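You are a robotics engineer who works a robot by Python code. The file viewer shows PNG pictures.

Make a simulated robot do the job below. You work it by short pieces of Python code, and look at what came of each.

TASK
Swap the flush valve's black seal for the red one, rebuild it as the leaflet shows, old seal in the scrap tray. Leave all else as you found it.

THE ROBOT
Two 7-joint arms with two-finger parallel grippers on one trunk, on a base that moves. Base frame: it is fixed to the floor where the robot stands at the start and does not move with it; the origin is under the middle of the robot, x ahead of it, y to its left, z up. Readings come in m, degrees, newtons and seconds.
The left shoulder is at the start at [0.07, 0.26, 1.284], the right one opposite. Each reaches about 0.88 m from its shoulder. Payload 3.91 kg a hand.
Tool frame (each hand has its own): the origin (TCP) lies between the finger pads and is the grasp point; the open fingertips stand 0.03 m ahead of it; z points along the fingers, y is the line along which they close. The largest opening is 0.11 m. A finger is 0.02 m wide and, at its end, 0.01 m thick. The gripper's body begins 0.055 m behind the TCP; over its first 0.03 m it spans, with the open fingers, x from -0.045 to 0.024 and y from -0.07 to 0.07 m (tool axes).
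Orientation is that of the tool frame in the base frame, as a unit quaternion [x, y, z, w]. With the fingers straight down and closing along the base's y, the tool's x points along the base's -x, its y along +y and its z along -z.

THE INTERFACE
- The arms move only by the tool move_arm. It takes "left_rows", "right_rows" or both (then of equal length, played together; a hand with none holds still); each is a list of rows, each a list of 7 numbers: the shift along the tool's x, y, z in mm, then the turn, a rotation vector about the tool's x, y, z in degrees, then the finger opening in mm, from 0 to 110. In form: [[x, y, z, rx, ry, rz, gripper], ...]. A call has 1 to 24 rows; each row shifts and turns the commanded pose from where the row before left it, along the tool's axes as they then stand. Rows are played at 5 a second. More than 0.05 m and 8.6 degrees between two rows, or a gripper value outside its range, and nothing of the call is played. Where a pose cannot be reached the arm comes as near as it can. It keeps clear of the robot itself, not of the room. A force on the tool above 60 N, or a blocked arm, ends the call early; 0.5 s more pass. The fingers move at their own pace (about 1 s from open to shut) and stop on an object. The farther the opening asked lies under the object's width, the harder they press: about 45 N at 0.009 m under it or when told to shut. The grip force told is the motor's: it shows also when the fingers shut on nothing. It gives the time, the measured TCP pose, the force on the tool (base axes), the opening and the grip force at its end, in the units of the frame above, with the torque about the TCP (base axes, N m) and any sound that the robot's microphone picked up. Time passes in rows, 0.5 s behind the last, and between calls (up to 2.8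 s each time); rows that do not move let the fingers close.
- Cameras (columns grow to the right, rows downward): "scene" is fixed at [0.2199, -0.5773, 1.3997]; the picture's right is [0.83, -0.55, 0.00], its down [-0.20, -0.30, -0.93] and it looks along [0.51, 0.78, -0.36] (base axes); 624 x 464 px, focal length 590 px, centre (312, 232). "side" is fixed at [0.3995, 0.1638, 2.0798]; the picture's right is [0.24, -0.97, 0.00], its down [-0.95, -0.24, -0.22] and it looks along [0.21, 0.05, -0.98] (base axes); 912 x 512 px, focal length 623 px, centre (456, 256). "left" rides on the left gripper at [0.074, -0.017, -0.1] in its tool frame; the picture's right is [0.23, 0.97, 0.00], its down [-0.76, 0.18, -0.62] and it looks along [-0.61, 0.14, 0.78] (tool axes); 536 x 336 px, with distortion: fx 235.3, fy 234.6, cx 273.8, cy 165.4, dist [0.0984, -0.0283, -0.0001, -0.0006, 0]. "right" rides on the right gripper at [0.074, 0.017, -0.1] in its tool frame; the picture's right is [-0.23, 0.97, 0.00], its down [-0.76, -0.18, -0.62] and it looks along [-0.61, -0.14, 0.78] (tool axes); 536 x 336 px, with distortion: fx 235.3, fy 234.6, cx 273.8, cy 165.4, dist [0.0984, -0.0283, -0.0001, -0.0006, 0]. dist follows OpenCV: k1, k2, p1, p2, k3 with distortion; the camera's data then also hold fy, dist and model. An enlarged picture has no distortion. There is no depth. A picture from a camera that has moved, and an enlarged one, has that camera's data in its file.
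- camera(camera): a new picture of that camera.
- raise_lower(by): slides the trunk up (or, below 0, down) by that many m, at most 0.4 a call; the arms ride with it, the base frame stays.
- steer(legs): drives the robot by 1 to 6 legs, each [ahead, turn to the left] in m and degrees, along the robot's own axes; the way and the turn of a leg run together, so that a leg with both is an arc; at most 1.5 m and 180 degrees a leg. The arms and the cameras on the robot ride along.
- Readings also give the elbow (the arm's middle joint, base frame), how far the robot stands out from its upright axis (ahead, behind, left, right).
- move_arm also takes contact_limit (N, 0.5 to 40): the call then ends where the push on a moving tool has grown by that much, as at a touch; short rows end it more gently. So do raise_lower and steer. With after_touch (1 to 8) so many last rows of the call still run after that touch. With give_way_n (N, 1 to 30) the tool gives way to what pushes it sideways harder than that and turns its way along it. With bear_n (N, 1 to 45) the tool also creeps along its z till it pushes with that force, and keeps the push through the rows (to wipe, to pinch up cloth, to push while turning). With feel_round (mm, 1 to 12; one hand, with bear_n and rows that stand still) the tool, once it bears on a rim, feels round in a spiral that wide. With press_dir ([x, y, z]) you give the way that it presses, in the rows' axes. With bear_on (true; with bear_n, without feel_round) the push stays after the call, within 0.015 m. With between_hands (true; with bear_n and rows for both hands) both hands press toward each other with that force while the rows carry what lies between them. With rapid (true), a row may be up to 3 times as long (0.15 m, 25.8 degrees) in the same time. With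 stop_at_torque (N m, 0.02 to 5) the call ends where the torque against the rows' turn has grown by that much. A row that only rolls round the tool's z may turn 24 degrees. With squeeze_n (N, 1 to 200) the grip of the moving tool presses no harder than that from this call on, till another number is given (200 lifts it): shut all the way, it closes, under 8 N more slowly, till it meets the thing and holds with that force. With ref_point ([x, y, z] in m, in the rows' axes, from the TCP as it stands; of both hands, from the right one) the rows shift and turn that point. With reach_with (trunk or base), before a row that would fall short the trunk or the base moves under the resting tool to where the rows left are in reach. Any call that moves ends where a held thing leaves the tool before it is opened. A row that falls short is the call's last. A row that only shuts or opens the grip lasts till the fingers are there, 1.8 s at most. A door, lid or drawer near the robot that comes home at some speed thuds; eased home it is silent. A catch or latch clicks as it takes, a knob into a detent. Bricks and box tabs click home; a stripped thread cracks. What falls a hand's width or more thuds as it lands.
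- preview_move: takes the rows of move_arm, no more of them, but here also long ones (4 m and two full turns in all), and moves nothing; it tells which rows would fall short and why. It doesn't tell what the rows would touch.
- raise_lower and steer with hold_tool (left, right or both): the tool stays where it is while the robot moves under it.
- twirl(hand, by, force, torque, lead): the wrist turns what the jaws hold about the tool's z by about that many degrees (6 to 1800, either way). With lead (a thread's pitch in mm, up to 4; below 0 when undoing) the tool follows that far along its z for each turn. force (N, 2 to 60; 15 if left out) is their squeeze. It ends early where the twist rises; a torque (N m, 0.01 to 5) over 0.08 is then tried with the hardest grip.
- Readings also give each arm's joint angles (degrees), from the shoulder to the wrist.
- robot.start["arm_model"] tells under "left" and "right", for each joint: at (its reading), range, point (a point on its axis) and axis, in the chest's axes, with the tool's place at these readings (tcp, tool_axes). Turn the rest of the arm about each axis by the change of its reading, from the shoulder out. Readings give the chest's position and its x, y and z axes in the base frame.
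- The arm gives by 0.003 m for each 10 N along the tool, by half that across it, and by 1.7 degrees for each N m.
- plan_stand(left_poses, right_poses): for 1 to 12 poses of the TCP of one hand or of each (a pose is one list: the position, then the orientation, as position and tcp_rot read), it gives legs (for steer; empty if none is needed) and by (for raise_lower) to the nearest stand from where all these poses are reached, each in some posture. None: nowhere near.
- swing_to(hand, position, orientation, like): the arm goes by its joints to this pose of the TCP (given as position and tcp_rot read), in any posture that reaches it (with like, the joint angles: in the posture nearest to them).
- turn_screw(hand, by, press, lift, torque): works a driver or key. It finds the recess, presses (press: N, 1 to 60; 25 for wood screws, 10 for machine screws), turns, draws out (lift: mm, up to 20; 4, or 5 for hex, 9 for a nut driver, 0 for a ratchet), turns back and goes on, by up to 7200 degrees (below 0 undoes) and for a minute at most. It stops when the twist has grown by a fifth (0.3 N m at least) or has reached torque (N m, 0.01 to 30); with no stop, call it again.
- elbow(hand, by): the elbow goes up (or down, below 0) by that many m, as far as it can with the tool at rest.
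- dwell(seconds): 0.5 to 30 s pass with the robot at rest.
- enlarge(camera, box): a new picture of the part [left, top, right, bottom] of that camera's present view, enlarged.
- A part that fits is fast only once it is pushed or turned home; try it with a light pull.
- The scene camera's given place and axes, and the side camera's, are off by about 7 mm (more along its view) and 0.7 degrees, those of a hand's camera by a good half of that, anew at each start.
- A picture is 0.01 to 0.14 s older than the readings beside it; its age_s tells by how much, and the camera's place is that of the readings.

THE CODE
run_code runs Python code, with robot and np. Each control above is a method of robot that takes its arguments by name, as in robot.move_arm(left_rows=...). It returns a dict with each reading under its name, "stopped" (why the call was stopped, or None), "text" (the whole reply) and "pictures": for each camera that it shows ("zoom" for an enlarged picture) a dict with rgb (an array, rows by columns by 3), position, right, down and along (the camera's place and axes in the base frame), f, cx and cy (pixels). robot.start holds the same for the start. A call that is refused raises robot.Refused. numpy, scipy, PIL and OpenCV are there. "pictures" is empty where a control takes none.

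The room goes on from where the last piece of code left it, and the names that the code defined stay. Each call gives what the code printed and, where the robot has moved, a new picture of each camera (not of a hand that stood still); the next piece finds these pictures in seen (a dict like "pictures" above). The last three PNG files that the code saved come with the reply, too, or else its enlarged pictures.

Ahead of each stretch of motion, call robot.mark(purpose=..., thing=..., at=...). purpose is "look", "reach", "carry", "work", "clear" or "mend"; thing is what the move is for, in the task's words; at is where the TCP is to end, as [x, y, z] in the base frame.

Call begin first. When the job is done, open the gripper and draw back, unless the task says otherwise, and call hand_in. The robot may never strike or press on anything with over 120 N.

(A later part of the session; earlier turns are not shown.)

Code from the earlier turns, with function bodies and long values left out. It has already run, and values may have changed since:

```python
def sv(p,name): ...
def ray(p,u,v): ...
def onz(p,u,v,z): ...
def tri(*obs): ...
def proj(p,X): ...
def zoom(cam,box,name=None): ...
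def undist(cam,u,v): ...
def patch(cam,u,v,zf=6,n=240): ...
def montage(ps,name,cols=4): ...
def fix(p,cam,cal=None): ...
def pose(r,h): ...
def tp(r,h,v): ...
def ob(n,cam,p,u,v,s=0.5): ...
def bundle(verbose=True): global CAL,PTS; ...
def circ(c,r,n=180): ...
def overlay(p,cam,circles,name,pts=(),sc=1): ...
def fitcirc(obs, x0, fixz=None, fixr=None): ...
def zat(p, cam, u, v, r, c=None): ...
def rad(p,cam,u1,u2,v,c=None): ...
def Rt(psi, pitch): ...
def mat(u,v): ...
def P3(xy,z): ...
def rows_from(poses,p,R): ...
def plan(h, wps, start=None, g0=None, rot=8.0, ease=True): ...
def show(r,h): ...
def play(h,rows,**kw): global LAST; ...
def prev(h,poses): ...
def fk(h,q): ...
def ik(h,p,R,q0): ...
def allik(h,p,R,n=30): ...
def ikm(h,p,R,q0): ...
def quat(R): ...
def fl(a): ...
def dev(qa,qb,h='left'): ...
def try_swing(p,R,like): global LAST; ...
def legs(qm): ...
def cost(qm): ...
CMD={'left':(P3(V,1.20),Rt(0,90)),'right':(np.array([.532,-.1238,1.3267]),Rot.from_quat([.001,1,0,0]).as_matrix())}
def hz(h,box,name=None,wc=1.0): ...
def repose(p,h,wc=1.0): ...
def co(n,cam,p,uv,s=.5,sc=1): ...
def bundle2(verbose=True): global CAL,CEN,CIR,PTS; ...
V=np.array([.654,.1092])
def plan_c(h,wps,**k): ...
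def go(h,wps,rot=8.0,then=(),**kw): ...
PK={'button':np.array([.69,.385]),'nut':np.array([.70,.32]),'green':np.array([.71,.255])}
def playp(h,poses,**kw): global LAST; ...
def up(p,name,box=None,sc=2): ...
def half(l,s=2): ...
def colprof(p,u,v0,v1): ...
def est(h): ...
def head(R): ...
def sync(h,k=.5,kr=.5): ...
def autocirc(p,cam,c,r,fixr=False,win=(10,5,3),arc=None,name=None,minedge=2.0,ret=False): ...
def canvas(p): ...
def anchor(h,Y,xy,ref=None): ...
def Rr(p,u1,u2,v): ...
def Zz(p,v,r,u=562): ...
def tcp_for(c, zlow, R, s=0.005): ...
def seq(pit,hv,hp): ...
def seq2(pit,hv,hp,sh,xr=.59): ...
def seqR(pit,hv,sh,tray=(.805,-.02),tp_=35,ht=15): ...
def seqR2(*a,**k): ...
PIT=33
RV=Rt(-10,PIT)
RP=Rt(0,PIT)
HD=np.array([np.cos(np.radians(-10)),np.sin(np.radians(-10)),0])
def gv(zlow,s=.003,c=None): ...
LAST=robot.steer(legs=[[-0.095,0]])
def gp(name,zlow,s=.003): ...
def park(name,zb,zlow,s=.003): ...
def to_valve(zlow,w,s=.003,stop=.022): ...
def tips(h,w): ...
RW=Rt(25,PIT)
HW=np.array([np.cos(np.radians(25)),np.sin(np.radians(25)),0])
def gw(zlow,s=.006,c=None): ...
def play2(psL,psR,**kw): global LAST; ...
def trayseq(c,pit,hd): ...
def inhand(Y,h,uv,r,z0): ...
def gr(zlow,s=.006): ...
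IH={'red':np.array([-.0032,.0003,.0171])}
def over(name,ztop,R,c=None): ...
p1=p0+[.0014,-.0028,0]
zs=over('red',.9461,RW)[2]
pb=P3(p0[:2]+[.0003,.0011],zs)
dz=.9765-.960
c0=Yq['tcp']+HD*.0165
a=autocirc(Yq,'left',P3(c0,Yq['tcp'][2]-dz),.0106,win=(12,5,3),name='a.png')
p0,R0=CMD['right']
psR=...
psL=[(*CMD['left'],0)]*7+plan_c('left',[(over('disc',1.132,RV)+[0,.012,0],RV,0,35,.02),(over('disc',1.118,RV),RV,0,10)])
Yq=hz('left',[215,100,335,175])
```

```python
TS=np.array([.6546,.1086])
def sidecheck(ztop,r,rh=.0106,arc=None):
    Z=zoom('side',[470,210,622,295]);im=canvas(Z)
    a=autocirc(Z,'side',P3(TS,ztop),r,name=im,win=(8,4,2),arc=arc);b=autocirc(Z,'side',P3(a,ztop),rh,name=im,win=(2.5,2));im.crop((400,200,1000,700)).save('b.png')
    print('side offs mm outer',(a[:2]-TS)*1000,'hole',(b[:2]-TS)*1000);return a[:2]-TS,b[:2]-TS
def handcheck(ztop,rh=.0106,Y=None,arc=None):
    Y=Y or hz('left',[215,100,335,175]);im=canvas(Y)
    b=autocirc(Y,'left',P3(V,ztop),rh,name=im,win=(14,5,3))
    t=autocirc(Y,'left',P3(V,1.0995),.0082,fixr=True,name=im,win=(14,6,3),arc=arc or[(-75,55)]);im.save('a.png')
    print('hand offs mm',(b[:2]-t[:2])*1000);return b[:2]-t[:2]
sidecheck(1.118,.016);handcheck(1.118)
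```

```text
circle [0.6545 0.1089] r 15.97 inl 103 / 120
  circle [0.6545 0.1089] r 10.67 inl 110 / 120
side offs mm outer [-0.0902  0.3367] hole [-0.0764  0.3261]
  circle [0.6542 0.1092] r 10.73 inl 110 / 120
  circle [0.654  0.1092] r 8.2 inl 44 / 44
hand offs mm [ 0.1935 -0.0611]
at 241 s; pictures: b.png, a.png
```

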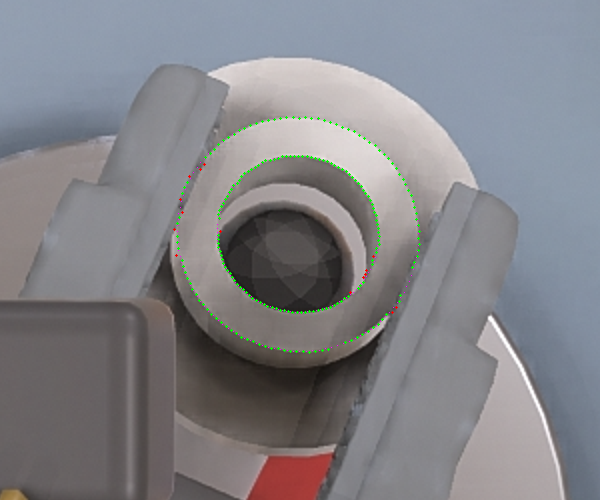

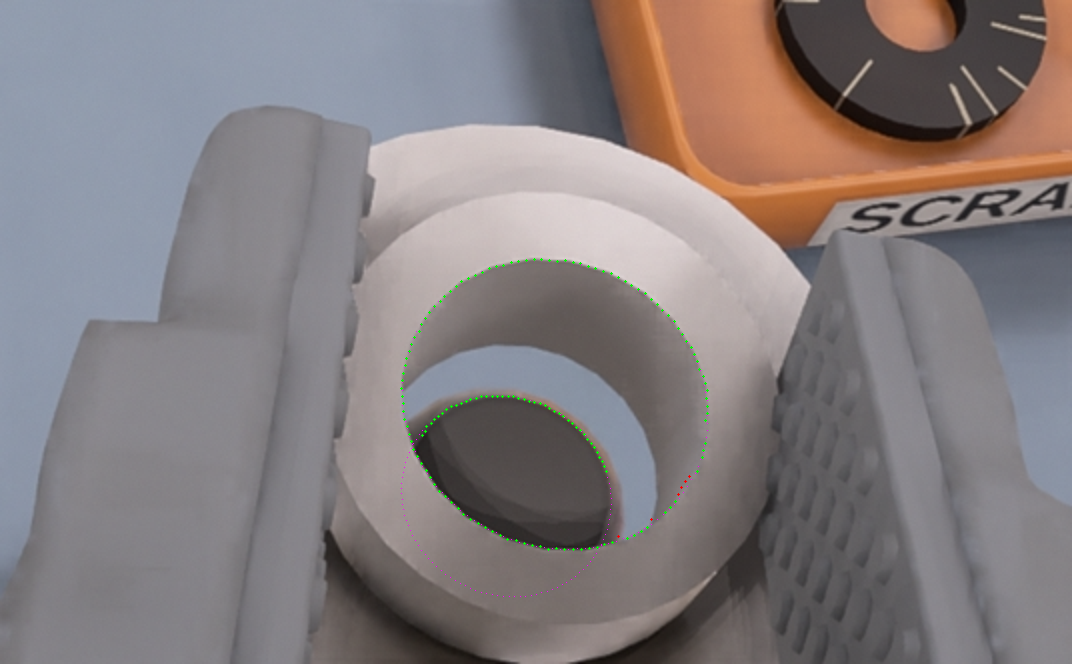

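```python
def thread(name,ztop,corr=(0,0),enter=.022,R=None,sq=25):
    R=RV if R is None else R
    p0,R0=CMD['left'];p1=p0+[corr[0],corr[1],0]
    go('left',[(p1-[0,0,.002],R,0,3),(p1-[0,0,enter],R,0,4.5)],contact_limit=8,squeeze_n=sq)
    F=np.array(LAST['left_ft_force'])
    if LAST['stopped'] or np.linalg.norm(F)>6: print('CHECK');return False
    pb=P3(p1,over(name,ztop,R)[2])
    go('left',[(pb+[0,0,.006],R,0,13)])
    F=np.array(LAST['left_ft_force'])
    if LAST['stopped'] or np.linalg.norm(F)>8: print('CHECK');return False
    go('left',[(pb-[0,0,.0025],R,0,2.2)],contact_limit=5)
    return True
ok=thread('disc',.9605,corr=(0,-.0001))
Yq=hz('left',[185,60,385,186],'a.png');Zs=zoom('scene',[245,280,345,355],'c.png')
```

```text
t=242.9 left p=[0.6374 0.1113 1.1125] pitch=32.92 head=-9.9 roll=-0.13 F=[0.6, -0.7, -0.4] T=[0.0, 0.0, -0.01] w=0.0302 gf=26.7 stop=None
   j [92.4, 25.3, -92.7, 110.0, -66.5, -52.7, -25.7] elbow [0.4219, 0.3948, 1.2998] chest [-0.0026, 0.0, 1.2841] {}
   cmd [0.6372 0.1119 1.1124] diff mm [ 0.2058 -0.6406  0.0868] meanF None
t=245.5 left p=[0.6358 0.1117 0.9821] pitch=32.92 head=-9.9 roll=-0.13 F=[3.6, -0.3, 0.8] T=[0.01, -0.09, 0.03] w=0.0302 gf=25.9 stop=None
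   j [80.4, 26.8, -106.2, 104.0, -28.5, -60.9, -53.1] elbow [0.4131, 0.4023, 1.2181] chest [-0.0021, 0.0002, 1.2841] {}
   cmd [0.6372 0.1119 0.983 ] diff mm [-1.3942 -0.2406 -0.9256] meanF None
t=246.7 left p=[0.6361 0.1115 0.9764] pitch=32.82 head=-9.7 roll=-0.19 F=[2.4, -0.3, 5.0] T=[0.08, -0.05, 0.0] w=0.0302 gf=26.1 stop=None
   j [80.2, 26.6, -107.5, 103.3, -26.0, -60.7, -54.5] elbow [0.4117, 0.4029, 1.2181] chest [-0.0032, -0.0021, 1.2836] {}
   cmd [0.6372 0.1119 0.9745] diff mm [-1.0942 -0.4406  1.8744] meanF None
at 247 s; pictures: scene, left, side, a.png, c.png
```

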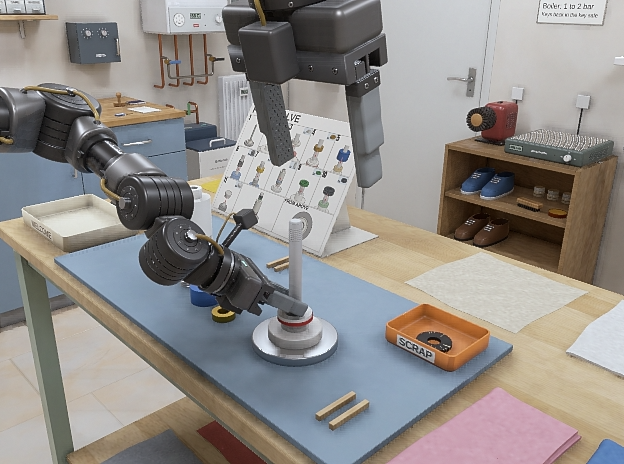

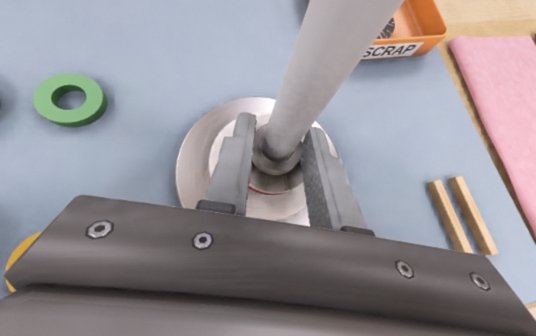

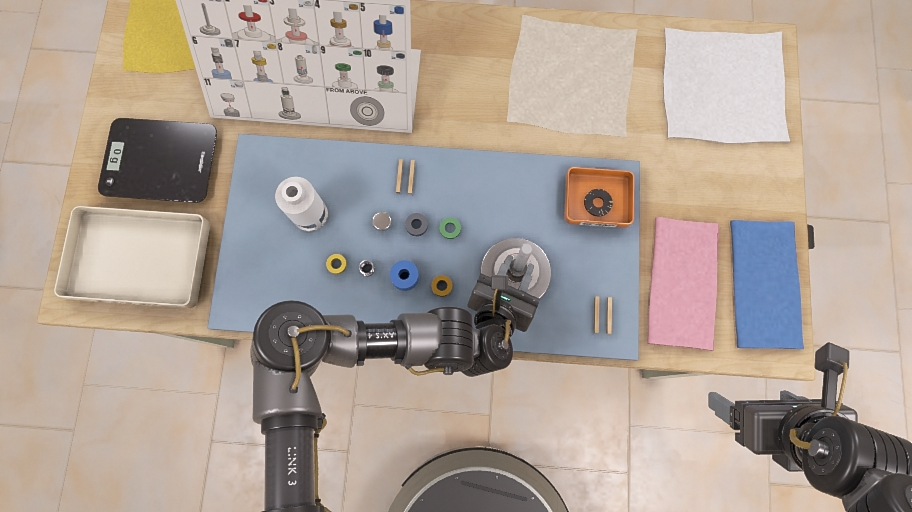

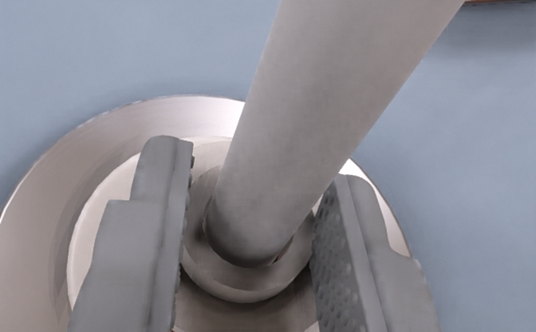

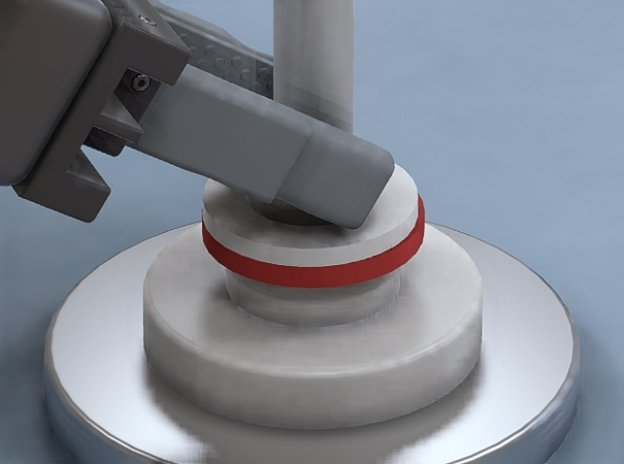

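```python
def release_and_go(name,w_open,w_next,zlow,hover=.016,back=.045,rise=.012,zvia=None):
    p0,R0=CMD['left']
    go('left',[(p0+[0,0,.0018],R0,0,2)],then=[w_open])
    robot.mark(purpose='reach',thing=name_words[name],at=fl(gp(name,zlow)))
    p0,R0=CMD['left'];pb=p0-HD*back+[0,0,rise]
    zv=zvia or .945
    return go('left',[(pb,RV,w_open,20,.02),(gp(name,zv)+[-.005,-.01,0],RP,w_next,40,.035),(gp(name,zlow+hover),RP,w_next,20)])
name_words={'brown':'brown ring','blue':'blue float','spring':'spring','yellow':'yellow ring'}
robot.mark(purpose='clear',thing='white retaining disc',at=fl(gv(.965)-HD*.045))
release_and_go('brown',50,56,.896)
sync('left',.5)
Yq=hz('left',[185,60,385,186]);g=autocirc(Yq,'left',P3(PK['brown'],.906),.0199,name='a.png',win=(14,5,3));print(Yq['tcp'],CMD['left'][0])
Zs=zoom('scene',[245,280,345,355],'c.png')
```

```text
t=247.3 left p=[0.6367 0.111  0.9754] pitch=32.98 head=-10.1 roll=0.28 F=[-0.3, 0.0, 0.9] T=[0.01, 0.02, -0.01] w=0.0503 gf=0.0 stop=None
   j [80.1, 26.7, -107.1, 103.4, -26.4, -60.6, -54.1] elbow [0.4114, 0.4044, 1.2154] chest [-0.0019, -0.0003, 1.2838] {}
   cmd [0.6372 0.1119 0.9763] diff mm [-0.4942 -0.9406 -0.9256] meanF None
t=250.1 left p=[0.5773 0.2381 0.9354] pitch=33.18 head=-0.2 roll=0.15 F=[0.3, -1.0, 0.2] T=[0.0, -0.04, 0.0] w=0.0552 gf=0.1 stop=None
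   j [82.7, 39.6, -127.7, 114.6, 1.6, -68.3, -63.4] elbow [0.3742, 0.4832, 1.2257] chest [-0.002, -0.0002, 1.2834] {}
   cmd [0.5786 0.2395 0.9367] diff mm [-1.286  -1.3664 -1.3259] meanF None
  circle [0.5942 0.2407] r 20.04 inl 120 / 120
[0.5768 0.2386 0.9353] [0.5775 0.239  0.9359]
at 250 s; pictures: scene, left, side, a.png, c.png
```

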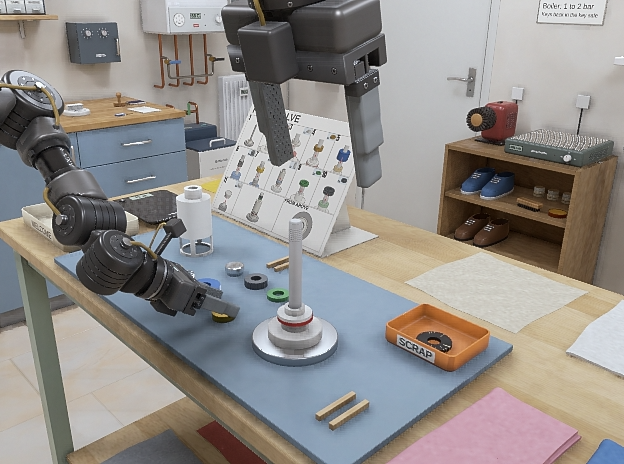

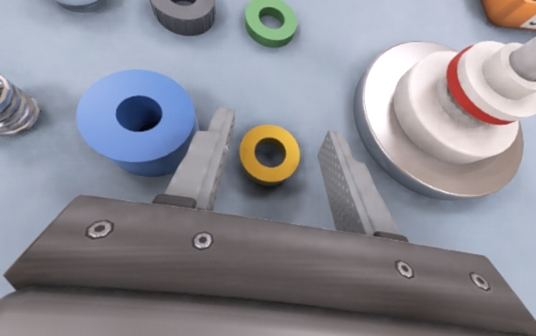

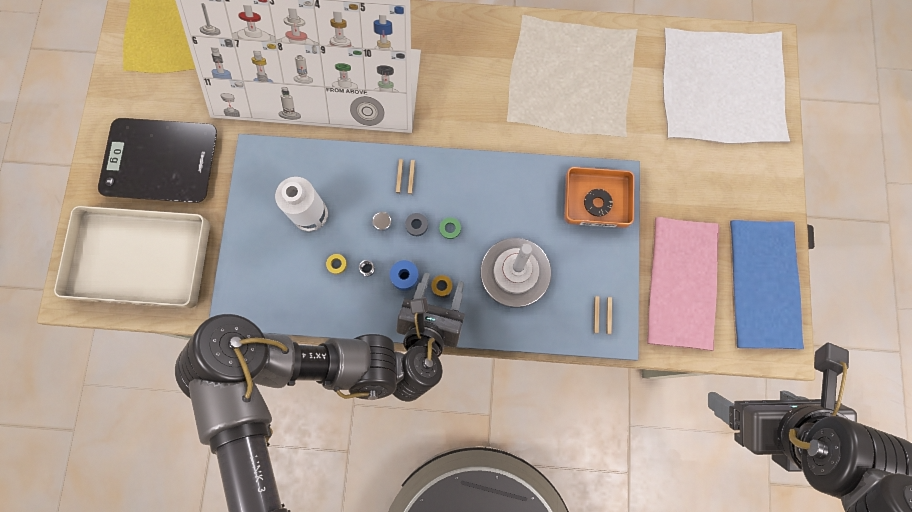

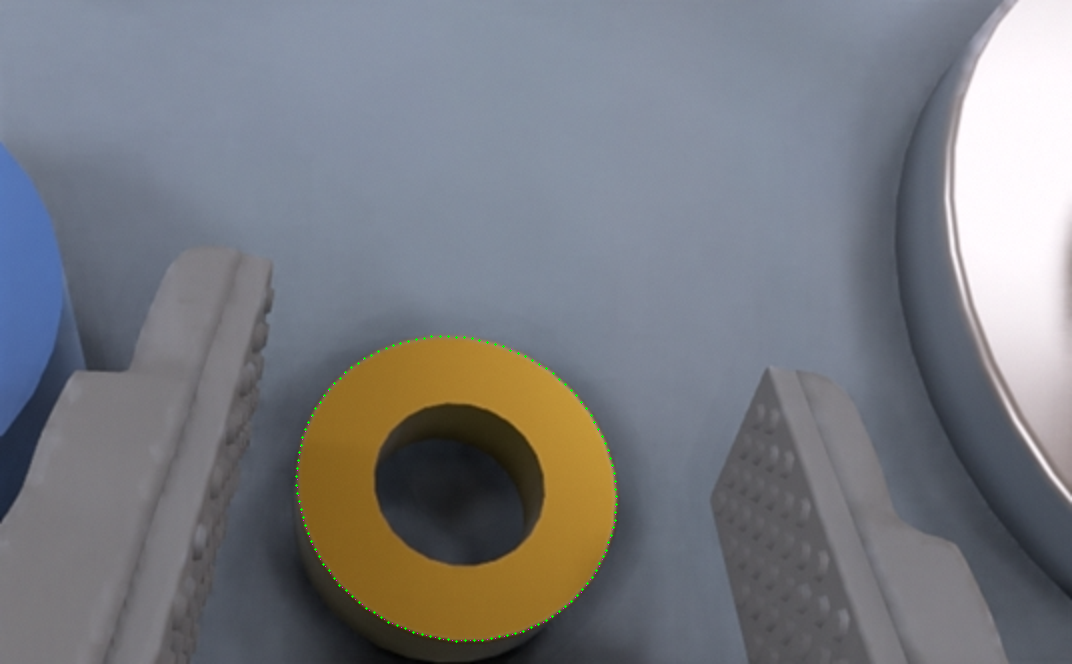

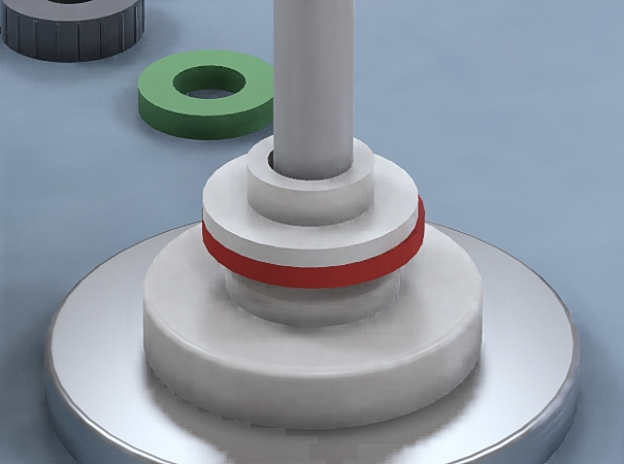

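```python
def pick(name,g,zlow,h,w,rh=.0106,sq=25,wr=None):
    c,C=CMD['left'];d=g[:2]-Yq['tcp'][:2]
    PK[name]=c[:2]+d
    go('left',[(gp(name,zlow+.005),RP,w,10),(gp(name,zlow),RP,w,4)],then=[0,0],squeeze_n=sq)
    Y=hz('left',[205,95,355,189],wc=2);a=autocirc(Y,'left',P3(PK[name],.8942+h),rh,win=(14,5,3),name='c.png')
    IH[name]=Y['R'].T@(P3(a,.8942+h)-Y['tcp']);print('in hand',IH[name]*1000)
    return wr[0]<LAST['left_gripper_width']<wr[1]
def hover(name,h,gap=.0045):
    zt=1.0995+gap+h;p0,R0=CMD['left'];tg=over(name,zt,RV)
    robot.mark(purpose='carry',thing=name_words[name],at=fl(over(name,ZTOP[name],RV)))
    y1=max(p0[1]-.06,.225)
    go('left',[(p0+[0,0,.05],R0,0,25,.03),(np.array([.605,y1,tg[2]+.005]),Rt(-5,PIT),0,42,.06),(tg+[0,.008,.018],RV,0,35,.018),(tg,RV,0,9)])
    sync('left',.4);return zt
ZTOP={'brown':.9725,'blue':1.0025,'spring':1.0265,'yellow':1.0385}
if pick('brown',g,.8962,.012,54,wr=(.036,.041)):
    zt=hover('brown',.012);o1,o2=sidecheck(zt,.0199);o3=handcheck(zt)
```

```text
t=252.3 left p=[0.5789 0.2405 0.9207] pitch=33.28 head=-0.2 roll=0.05 F=[-0.1, -0.7, 1.1] T=[0.0, 0.02, 0.04] w=0.0381 gf=21.4 stop=None
   j [78.9, 40.3, -126.5, 112.6, 8.4, -67.2, -70.8] elbow [0.3613, 0.4891, 1.2089] chest [-0.0005, 0.0006, 1.2821] {}
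   cmd [0.5782 0.241  0.9209] diff mm [ 0.6643 -0.4863 -0.2259] meanF [-0.27, 0.21, 0.03]
  circle [0.594  0.2408] r 10.78 inl 120 / 120
in hand [-3.2795  0.1847 21.0682]
t=255.5 left p=[0.6387 0.1123 1.1299] pitch=32.90 head=-9.9 roll=0.12 F=[-0.3, 0.4, -1.2] T=[-0.01, 0.01, 0.01] w=0.0381 gf=21.3 stop=None
   j [93.9, 25.2, -91.0, 110.2, -69.3, -50.9, -24.1] elbow [0.4204, 0.3949, 1.3068] chest [-0.0004, 0.0006, 1.2819] {}
   cmd [0.6384 0.1121 1.1302] diff mm [ 0.3097  0.16   -0.325 ] meanF None
  circle [0.6529 0.1091] r 19.9 inl 101 / 120
  circle [0.653  0.1091] r 10.67 inl 106 / 120
side offs mm outer [-1.654   0.4783] hole [-1.6026  0.4563]
  circle [0.6529 0.1092] r 10.82 inl 118 / 120
  circle [0.6543 0.1092] r 8.2 inl 42 / 44
hand offs mm [-1.3825  0.0316]
at 256 s; pictures: scene, left, side, c.png, b.png, a.png
```

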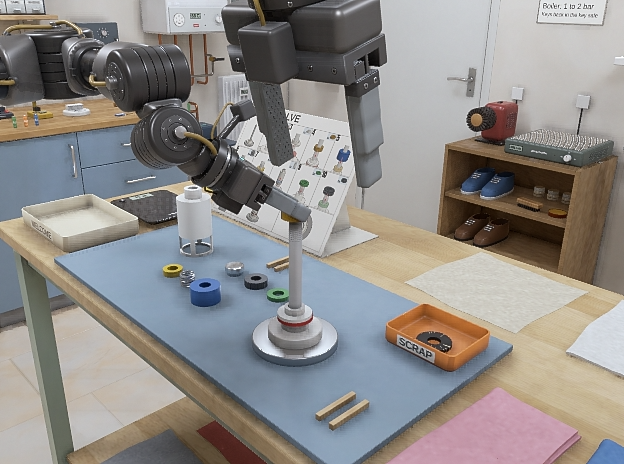

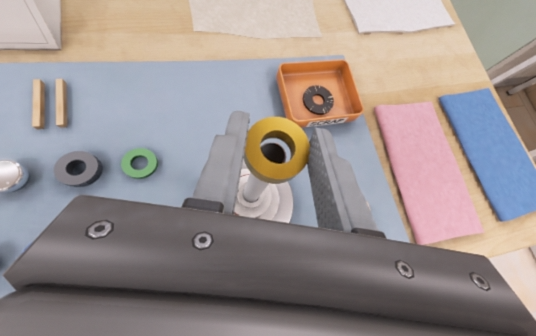

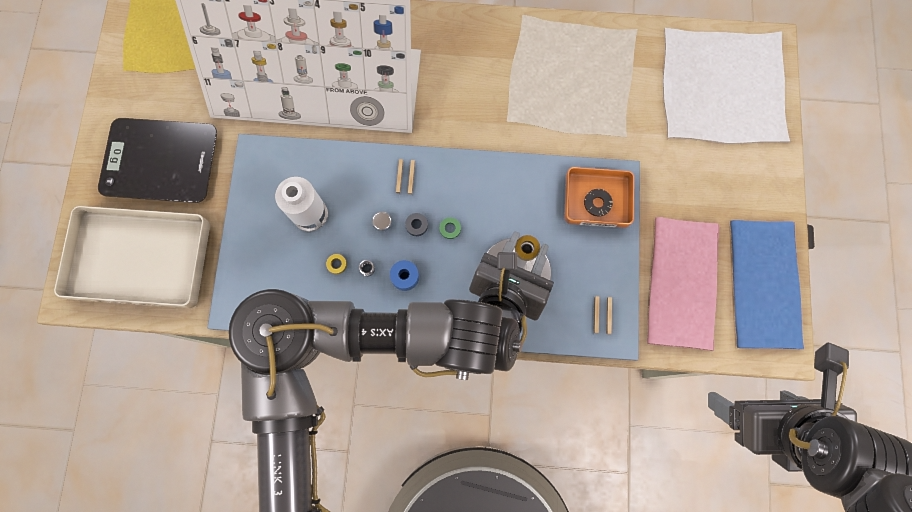

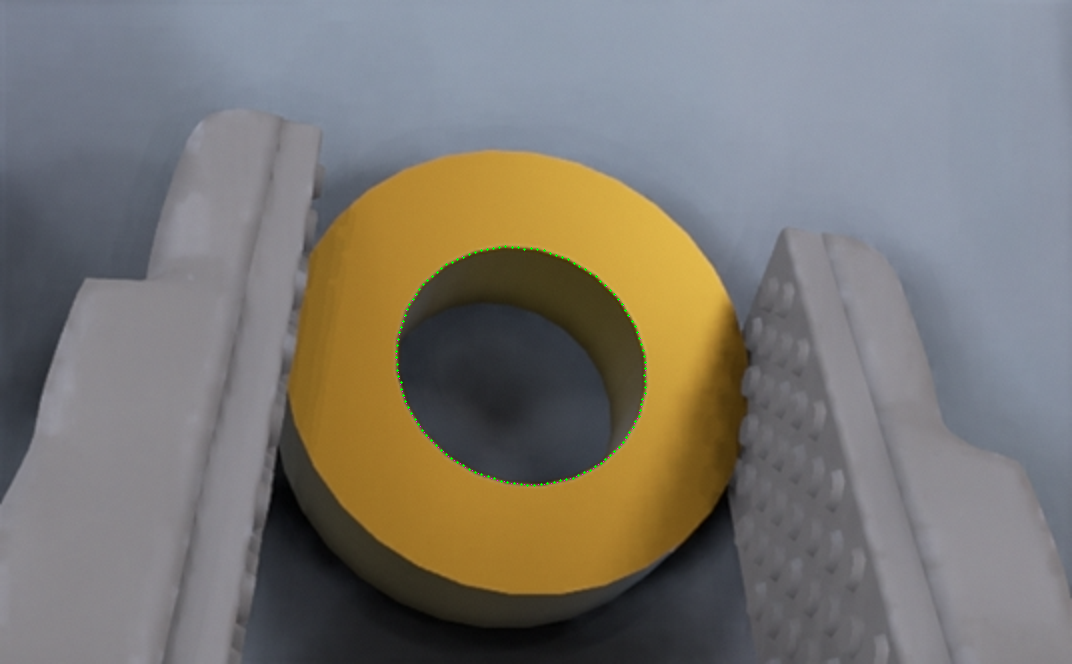

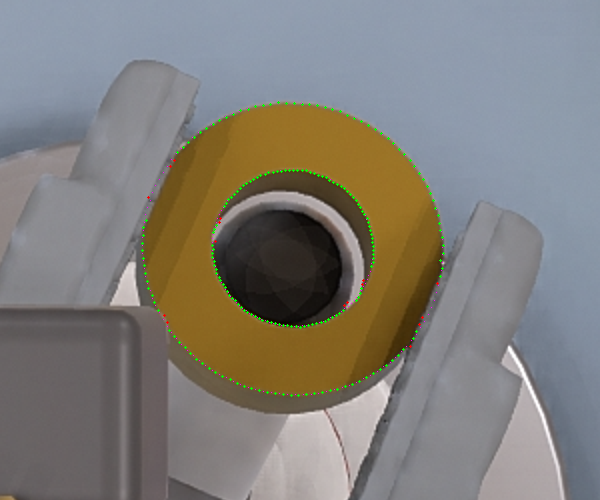

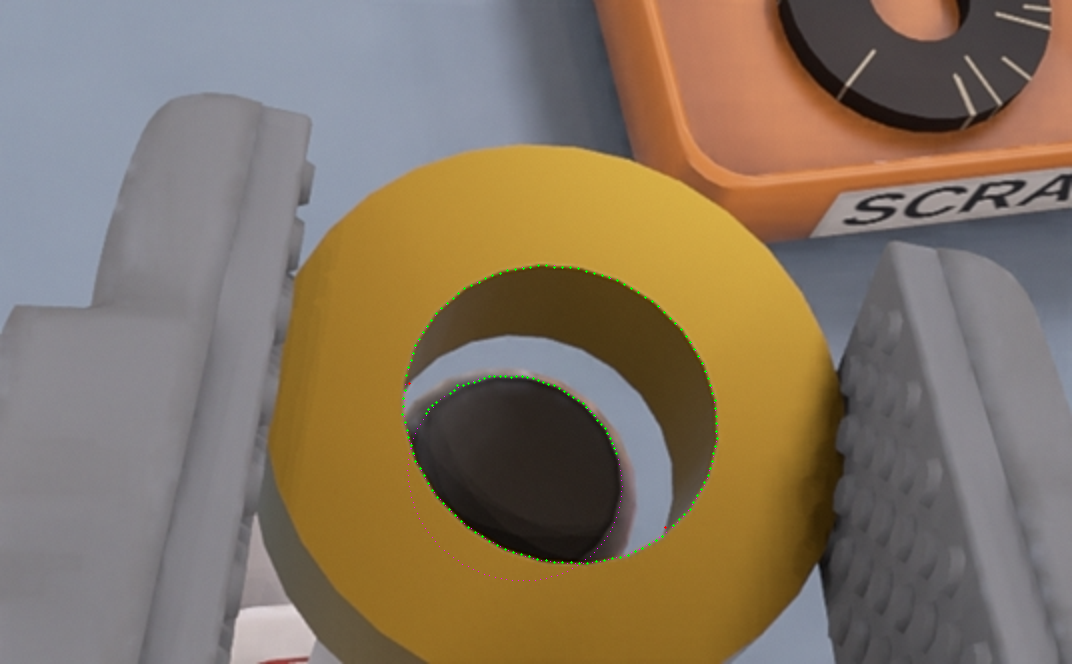

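```python
def thread(name,ztop,corr=(0,0),enter=.02,R=None,sq=25,drift=.008):
    R=RV if R is None else R
    p0,R0=CMD['left'];p1=p0+[corr[0],corr[1],0]
    go('left',[(p1-[0,0,.002],R,0,3),(p1-[0,0,enter],R,0,4.5)],contact_limit=8,squeeze_n=sq)
    F=np.array(LAST['left_ft_force'])
    if LAST['stopped'] or np.linalg.norm(F)>6: print('CHECK');return False
    z=over(name,ztop,R)[2];pb=P3(p1[:2]+[drift*(p1[2]-z),0],z)
    go('left',[(pb+[0,0,.005],R,0,13)])
    F=np.array(LAST['left_ft_force'])
    if LAST['stopped'] or np.linalg.norm(F)>8: print('CHECK');return False
    go('left',[(pb-[0,0,.0025],R,0,2.2)],contact_limit=5)
    return True
ok=thread('brown',ZTOP['brown'],corr=-(o2+o3)/2)
Zs=zoom('scene',[245,265,345,340],'c.png')
if ok:
    robot.mark(purpose='clear',thing='brown ring',at=fl(gv(.975)-HD*.045))
    release_and_go('blue',56,72,.900,hover=.03,zvia=.965)
    sync('left',.5)
    Yq=hz('left',[185,70,385,196]);g=autocirc(Yq,'left',P3(PK['blue'],.9242),.0269,name='a.png',win=(14,5,3));print(Yq['tcp'],CMD['left'][0])
    Zs=zoom('scene',[245,265,345,340],'b.png')
```

```text
t=256.9 left p=[0.6413 0.1119 1.1105] pitch=32.89 head=-10.2 roll=0.21 F=[1.2, -1.0, -1.5] T=[-0.02, 0.01, -0.01] w=0.0381 gf=21.0 stop=None
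   j [91.4, 25.9, -91.7, 109.6, -65.3, -52.9, -27.8] elbow [0.4212, 0.398, 1.2925] chest [-0.0004, 0.0002, 1.2819] {}
   cmd [0.6394 0.1119 1.1103] diff mm [1.8912 0.0016 0.1903] meanF None
t=259.3 left p=[0.6417 0.1108 0.9927] pitch=32.88 head=-10.1 roll=0.27 F=[-2.7, -0.6, -0.1] T=[-0.05, 0.01, -0.04] w=0.0381 gf=21.5 stop=None
   j [81.1, 27.1, -104.4, 104.1, -31.3, -59.8, -51.8] elbow [0.4122, 0.4076, 1.222] chest [-0.0009, 0.0003, 1.2816] {}
   cmd [0.6406 0.1119 0.9917] diff mm [ 1.1425 -1.0984  0.975 ] meanF None
t=260.4 left p=[0.6404 0.1105 0.9855] pitch=33.05 head=-10.0 roll=0.18 F=[-1.2, -2.6, 1.2] T=[-0.02, 0.08, -0.01] w=0.0381 gf=21.3 stop=None
   j [80.7, 26.9, -105.5, 103.4, -29.2, -59.7, -53.0] elbow [0.4157, 0.4095, 1.2154] chest [-0.0023, -0.0001, 1.283] {}
   cmd [0.6406 0.1119 0.9842] diff mm [-0.1575 -1.3984  1.275 ] meanF None
t=261.4 left p=[0.6419 0.1131 0.9866] pitch=33.06 head=-10.1 roll=0.02 F=[0.6, 0.2, 0.0] T=[0.04, -0.01, 0.0] w=0.0564 gf=0.0 stop=None
   j [80.8, 26.9, -105.3, 103.2, -29.5, -59.6, -53.0] elbow [0.4154, 0.4061, 1.2188] chest [-0.0018, -0.0007, 1.2826] {}
   cmd [0.6406 0.1119 0.986 ] diff mm [1.3425 1.2016 0.575 ] meanF None
t=264.0 left p=[0.5792 0.3152 0.9542] pitch=33.03 head=0.0 roll=-0.26 F=[0.7, -0.2, 0.3] T=[0.0, 0.0, 0.02] w=0.0725 gf=0.0 stop=None
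   j [77.3, 54.6, -117.5, 115.8, 4.9, -58.7, -78.9] elbow [0.3, 0.5531, 1.2166] chest [-0.0019, -0.0006, 1.2835] {}
   cmd [0.5783 0.3147 0.9547] diff mm [ 0.9462  0.4619 -0.5259] meanF None
  circle [0.5941 0.3143] r 26.97 inl 106 / 120
[0.5785 0.3154 0.9539] [0.5784 0.3152 0.9542]
at 264 s; pictures: scene, left, side, c.png, a.png, b.png
```

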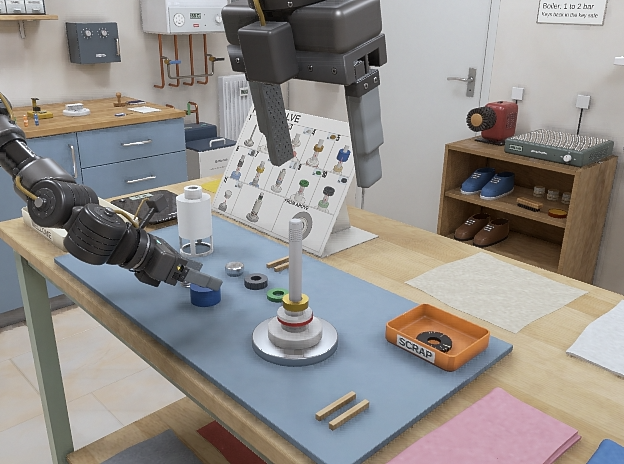

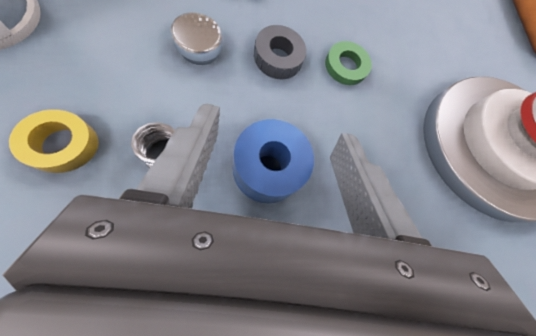

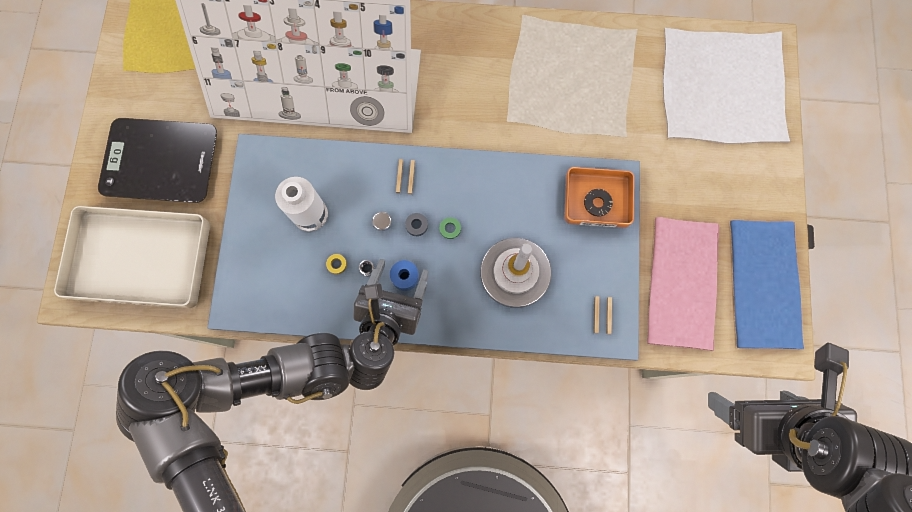

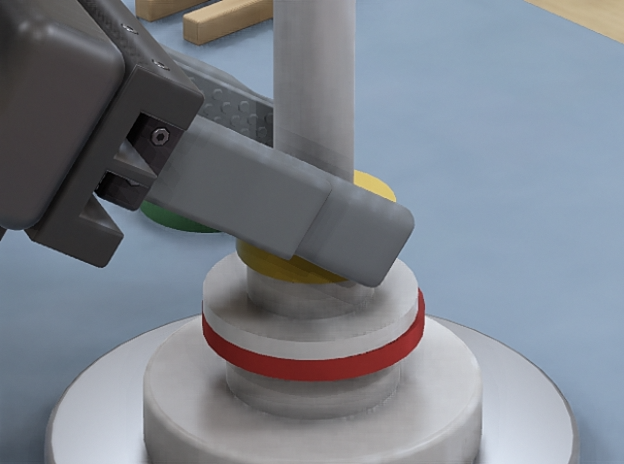

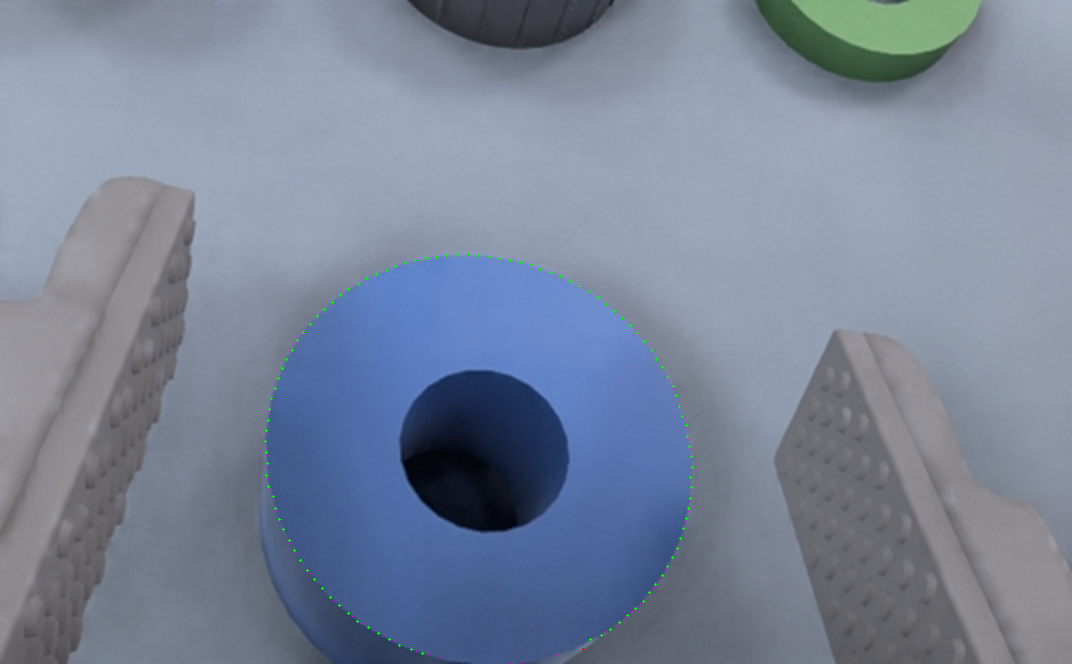

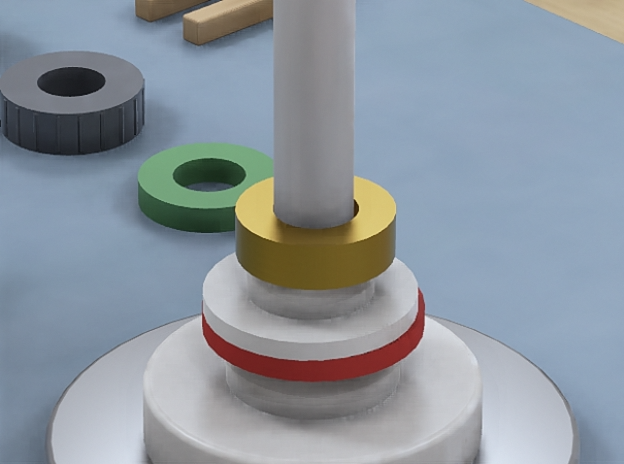

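```python
if pick('blue',g,.9002,.030,68,wr=(.05,.056)):
    zt=hover('blue',.030);o1,o2=sidecheck(zt,.0269);Zs=zoom('scene',[245,170,345,245],'a.png')
    print('scene',rad(Zs,'scene',*[0,0],200))
```

```text
t=266.7 left p=[0.5779 0.312  0.9258] pitch=33.03 head=0.0 roll=-0.26 F=[-0.5, -0.1, 0.9] T=[-0.01, -0.02, -0.01] w=0.0522 gf=21.4 stop=None
   j [73.4, 52.7, -119.2, 112.7, 13.5, -57.9, -84.4] elbow [0.3031, 0.5465, 1.1984] chest [-0.0019, -0.0005, 1.2835] {}
   cmd [0.5773 0.314  0.9249] diff mm [ 0.6128 -2.0213  0.8741] meanF [0.07, -0.18, 0.55]
  circle [0.5938 0.3138] r 10.67 inl 120 / 120
in hand [ 8.1779 -0.371  14.3347]
t=269.8 left p=[0.6383 0.1115 1.1372] pitch=32.91 head=-9.8 roll=0.02 F=[0.4, -0.3, 0.3] T=[0.0, -0.01, 0.0] w=0.0522 gf=21.4 stop=None
   j [103.8, 23.3, -104.5, 111.0, -61.4, -46.6, -18.7] elbow [0.4195, 0.3828, 1.3618] chest [-0.0013, -0.0005, 1.2834] {}
   cmd [0.6377 0.1117 1.1349] diff mm [ 0.5902 -0.1957  2.2513] meanF None
  circle [0.6557 0.1085] r 26.96 inl 101 / 120
  circle [0.6557 0.1085] r 10.71 inl 116 / 120
side offs mm outer [ 1.0576 -0.1249] hole [ 1.0852 -0.1173]
scene [  0.   -72.41]
at 270 s; pictures: scene, left, side, c.png, b.png, a.png
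```

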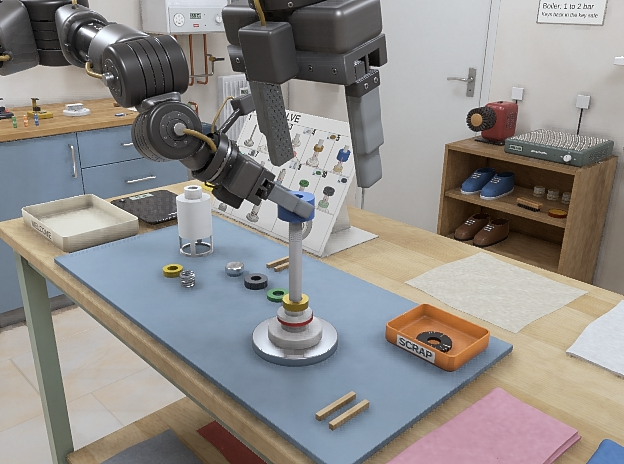

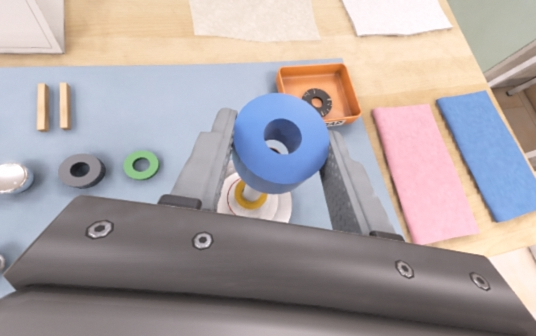

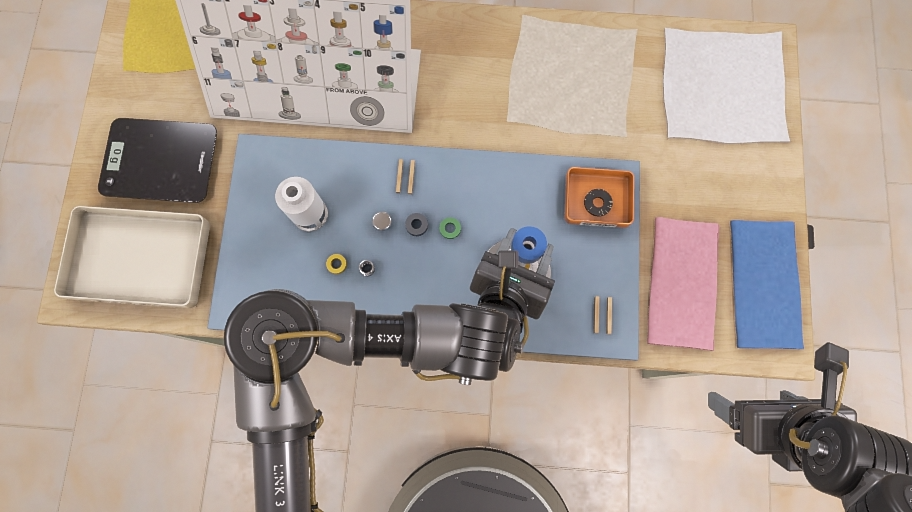

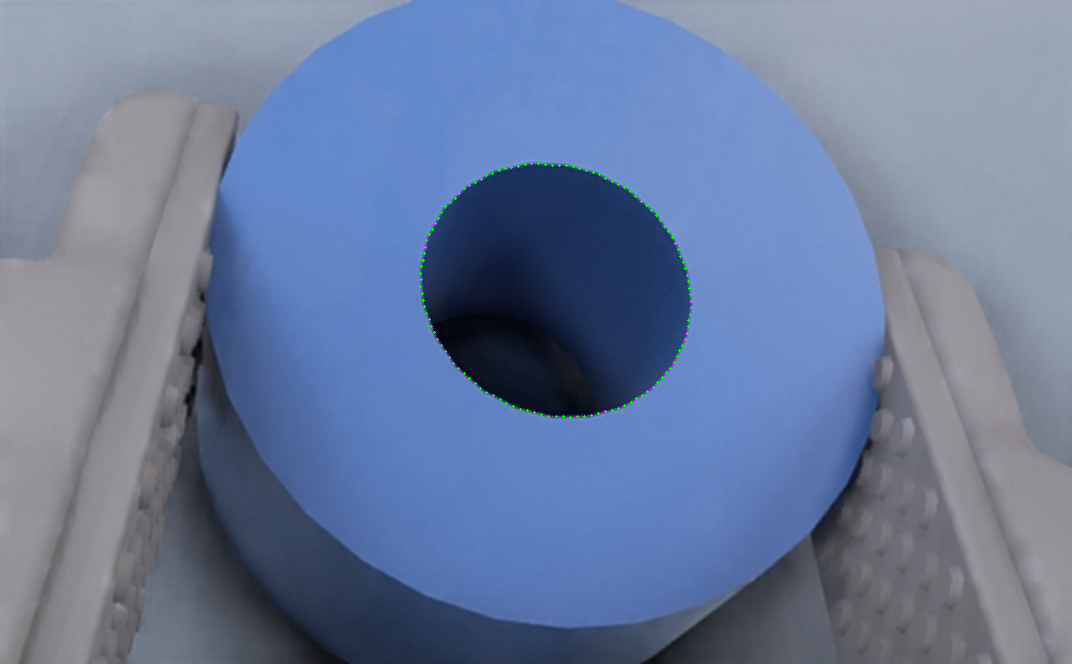

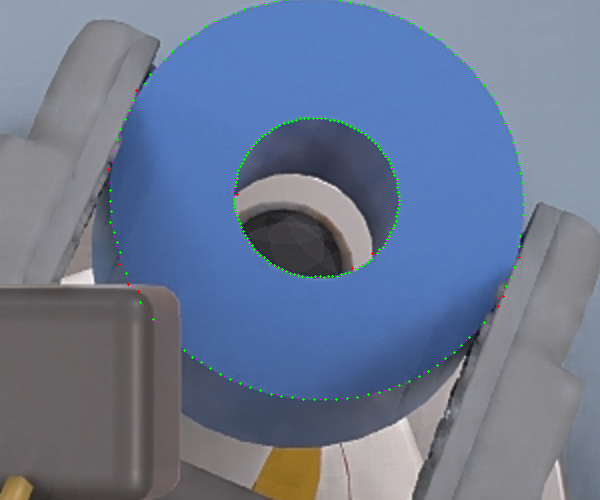

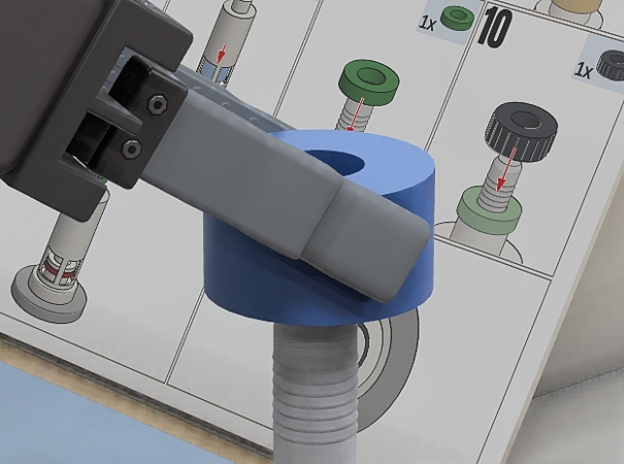

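```python
ok=thread('blue',ZTOP['blue'],corr=(-.0009,.0002),enter=.028,drift=.003)
Zs=zoom('scene',[245,255,345,330],'c.png')
if ok:
    robot.mark(purpose='clear',thing='blue float',at=fl(gv(.99)-HD*.05))
    release_and_go('spring',70,44,.9005,hover=.024,zvia=.96,back=.055)
    sync('left',.5)
    Yq=hz('left',[205,95,355,189]);g=autocirc(Yq,'left',P3(PK['spring'],.9182),.0135,name='a.png',win=(14,5,3));print(Yq['tcp'],CMD['left'][0])
    Zs=zoom('scene',[245,255,345,330],'b.png')
```

```text
t=271.7 left p=[0.6385 0.1121 1.1084] pitch=32.91 head=-9.9 roll=-0.03 F=[-0.6, 0.2, 0.1] T=[0.02, 0.0, 0.0] w=0.0522 gf=21.6 stop=None
   j [100.3, 23.6, -105.7, 110.6, -58.0, -50.0, -21.5] elbow [0.4228, 0.3845, 1.3397] chest [-0.0015, -0.0002, 1.2834] {}
   cmd [0.6368 0.1116 1.1076] diff mm [1.6639 0.4757 0.7833] meanF None
t=273.8 left p=[0.6369 0.112  1.0092] pitch=33.02 head=-10.3 roll=-0.09 F=[-1.0, 0.1, -0.2] T=[-0.01, -0.03, 0.0] w=0.0522 gf=21.6 stop=None
   j [89.9, 24.0, -114.2, 105.7, -34.2, -57.6, -39.5] elbow [0.4269, 0.3876, 1.2733] chest [-0.0019, -0.0001, 1.2851] {}
   cmd [0.6372 0.1116 1.0084] diff mm [-0.3326  0.3757  0.7513] meanF None
t=275.6 left p=[0.6372 0.11   1.0028] pitch=32.77 head=-10.4 roll=-0.17 F=[0.3, -0.5, 1.6] T=[0.04, 0.0, 0.02] w=0.0522 gf=21.5 stop=stopped in row 4 (left hand): the force on the tool changed by as much as was asked; the commanded pose now lies on the row's line, as far along as the tool got
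   j [89.3, 23.8, -114.9, 105.3, -32.3, -58.2, -40.7] elbow [0.4262, 0.388, 1.2666] chest [-0.002, -0.0001, 1.2851] {}
   cmd [0.6372 0.1116 1.0028] diff mm [-0.0326 -1.6243  0.    ] meanF None
t=276.3 left p=[0.6374 0.1116 1.0025] pitch=32.77 head=-10.4 roll=-0.17 F=[0.3, -0.4, 0.0] T=[-0.02, 0.01, -0.01] w=0.0699 gf=0.1 stop=None
   j [89.3, 23.8, -114.8, 105.3, -32.6, -58.2, -40.5] elbow [0.4262, 0.388, 1.2666] chest [-0.0019, -0.0001, 1.2851] {}
   cmd [0.6372 0.1116 1.0046] diff mm [ 0.1674 -0.0243 -2.1   ] meanF None
t=279.9 left p=[0.5752 0.386  0.9495] pitch=33.03 head=-0.2 roll=0.05 F=[-0.9, -0.1, -0.4] T=[-0.02, 0.0, 0.01] w=0.0441 gf=0.0 stop=None
   j [77.6, 63.1, -120.3, 112.5, 10.0, -47.0, -84.2] elbow [0.2557, 0.5863, 1.2338] chest [-0.0022, -0.0005, 1.2862] {}
   cmd [0.574  0.3878 0.9492] diff mm [ 1.2137 -1.8     0.2741] meanF None
  circle [0.5903 0.3884] r 13.54 inl 74 / 120
[0.5742 0.3864 0.9493] [0.5741 0.387  0.9493]
at 280 s; pictures: scene, left, side, c.png, a.png, b.png
```

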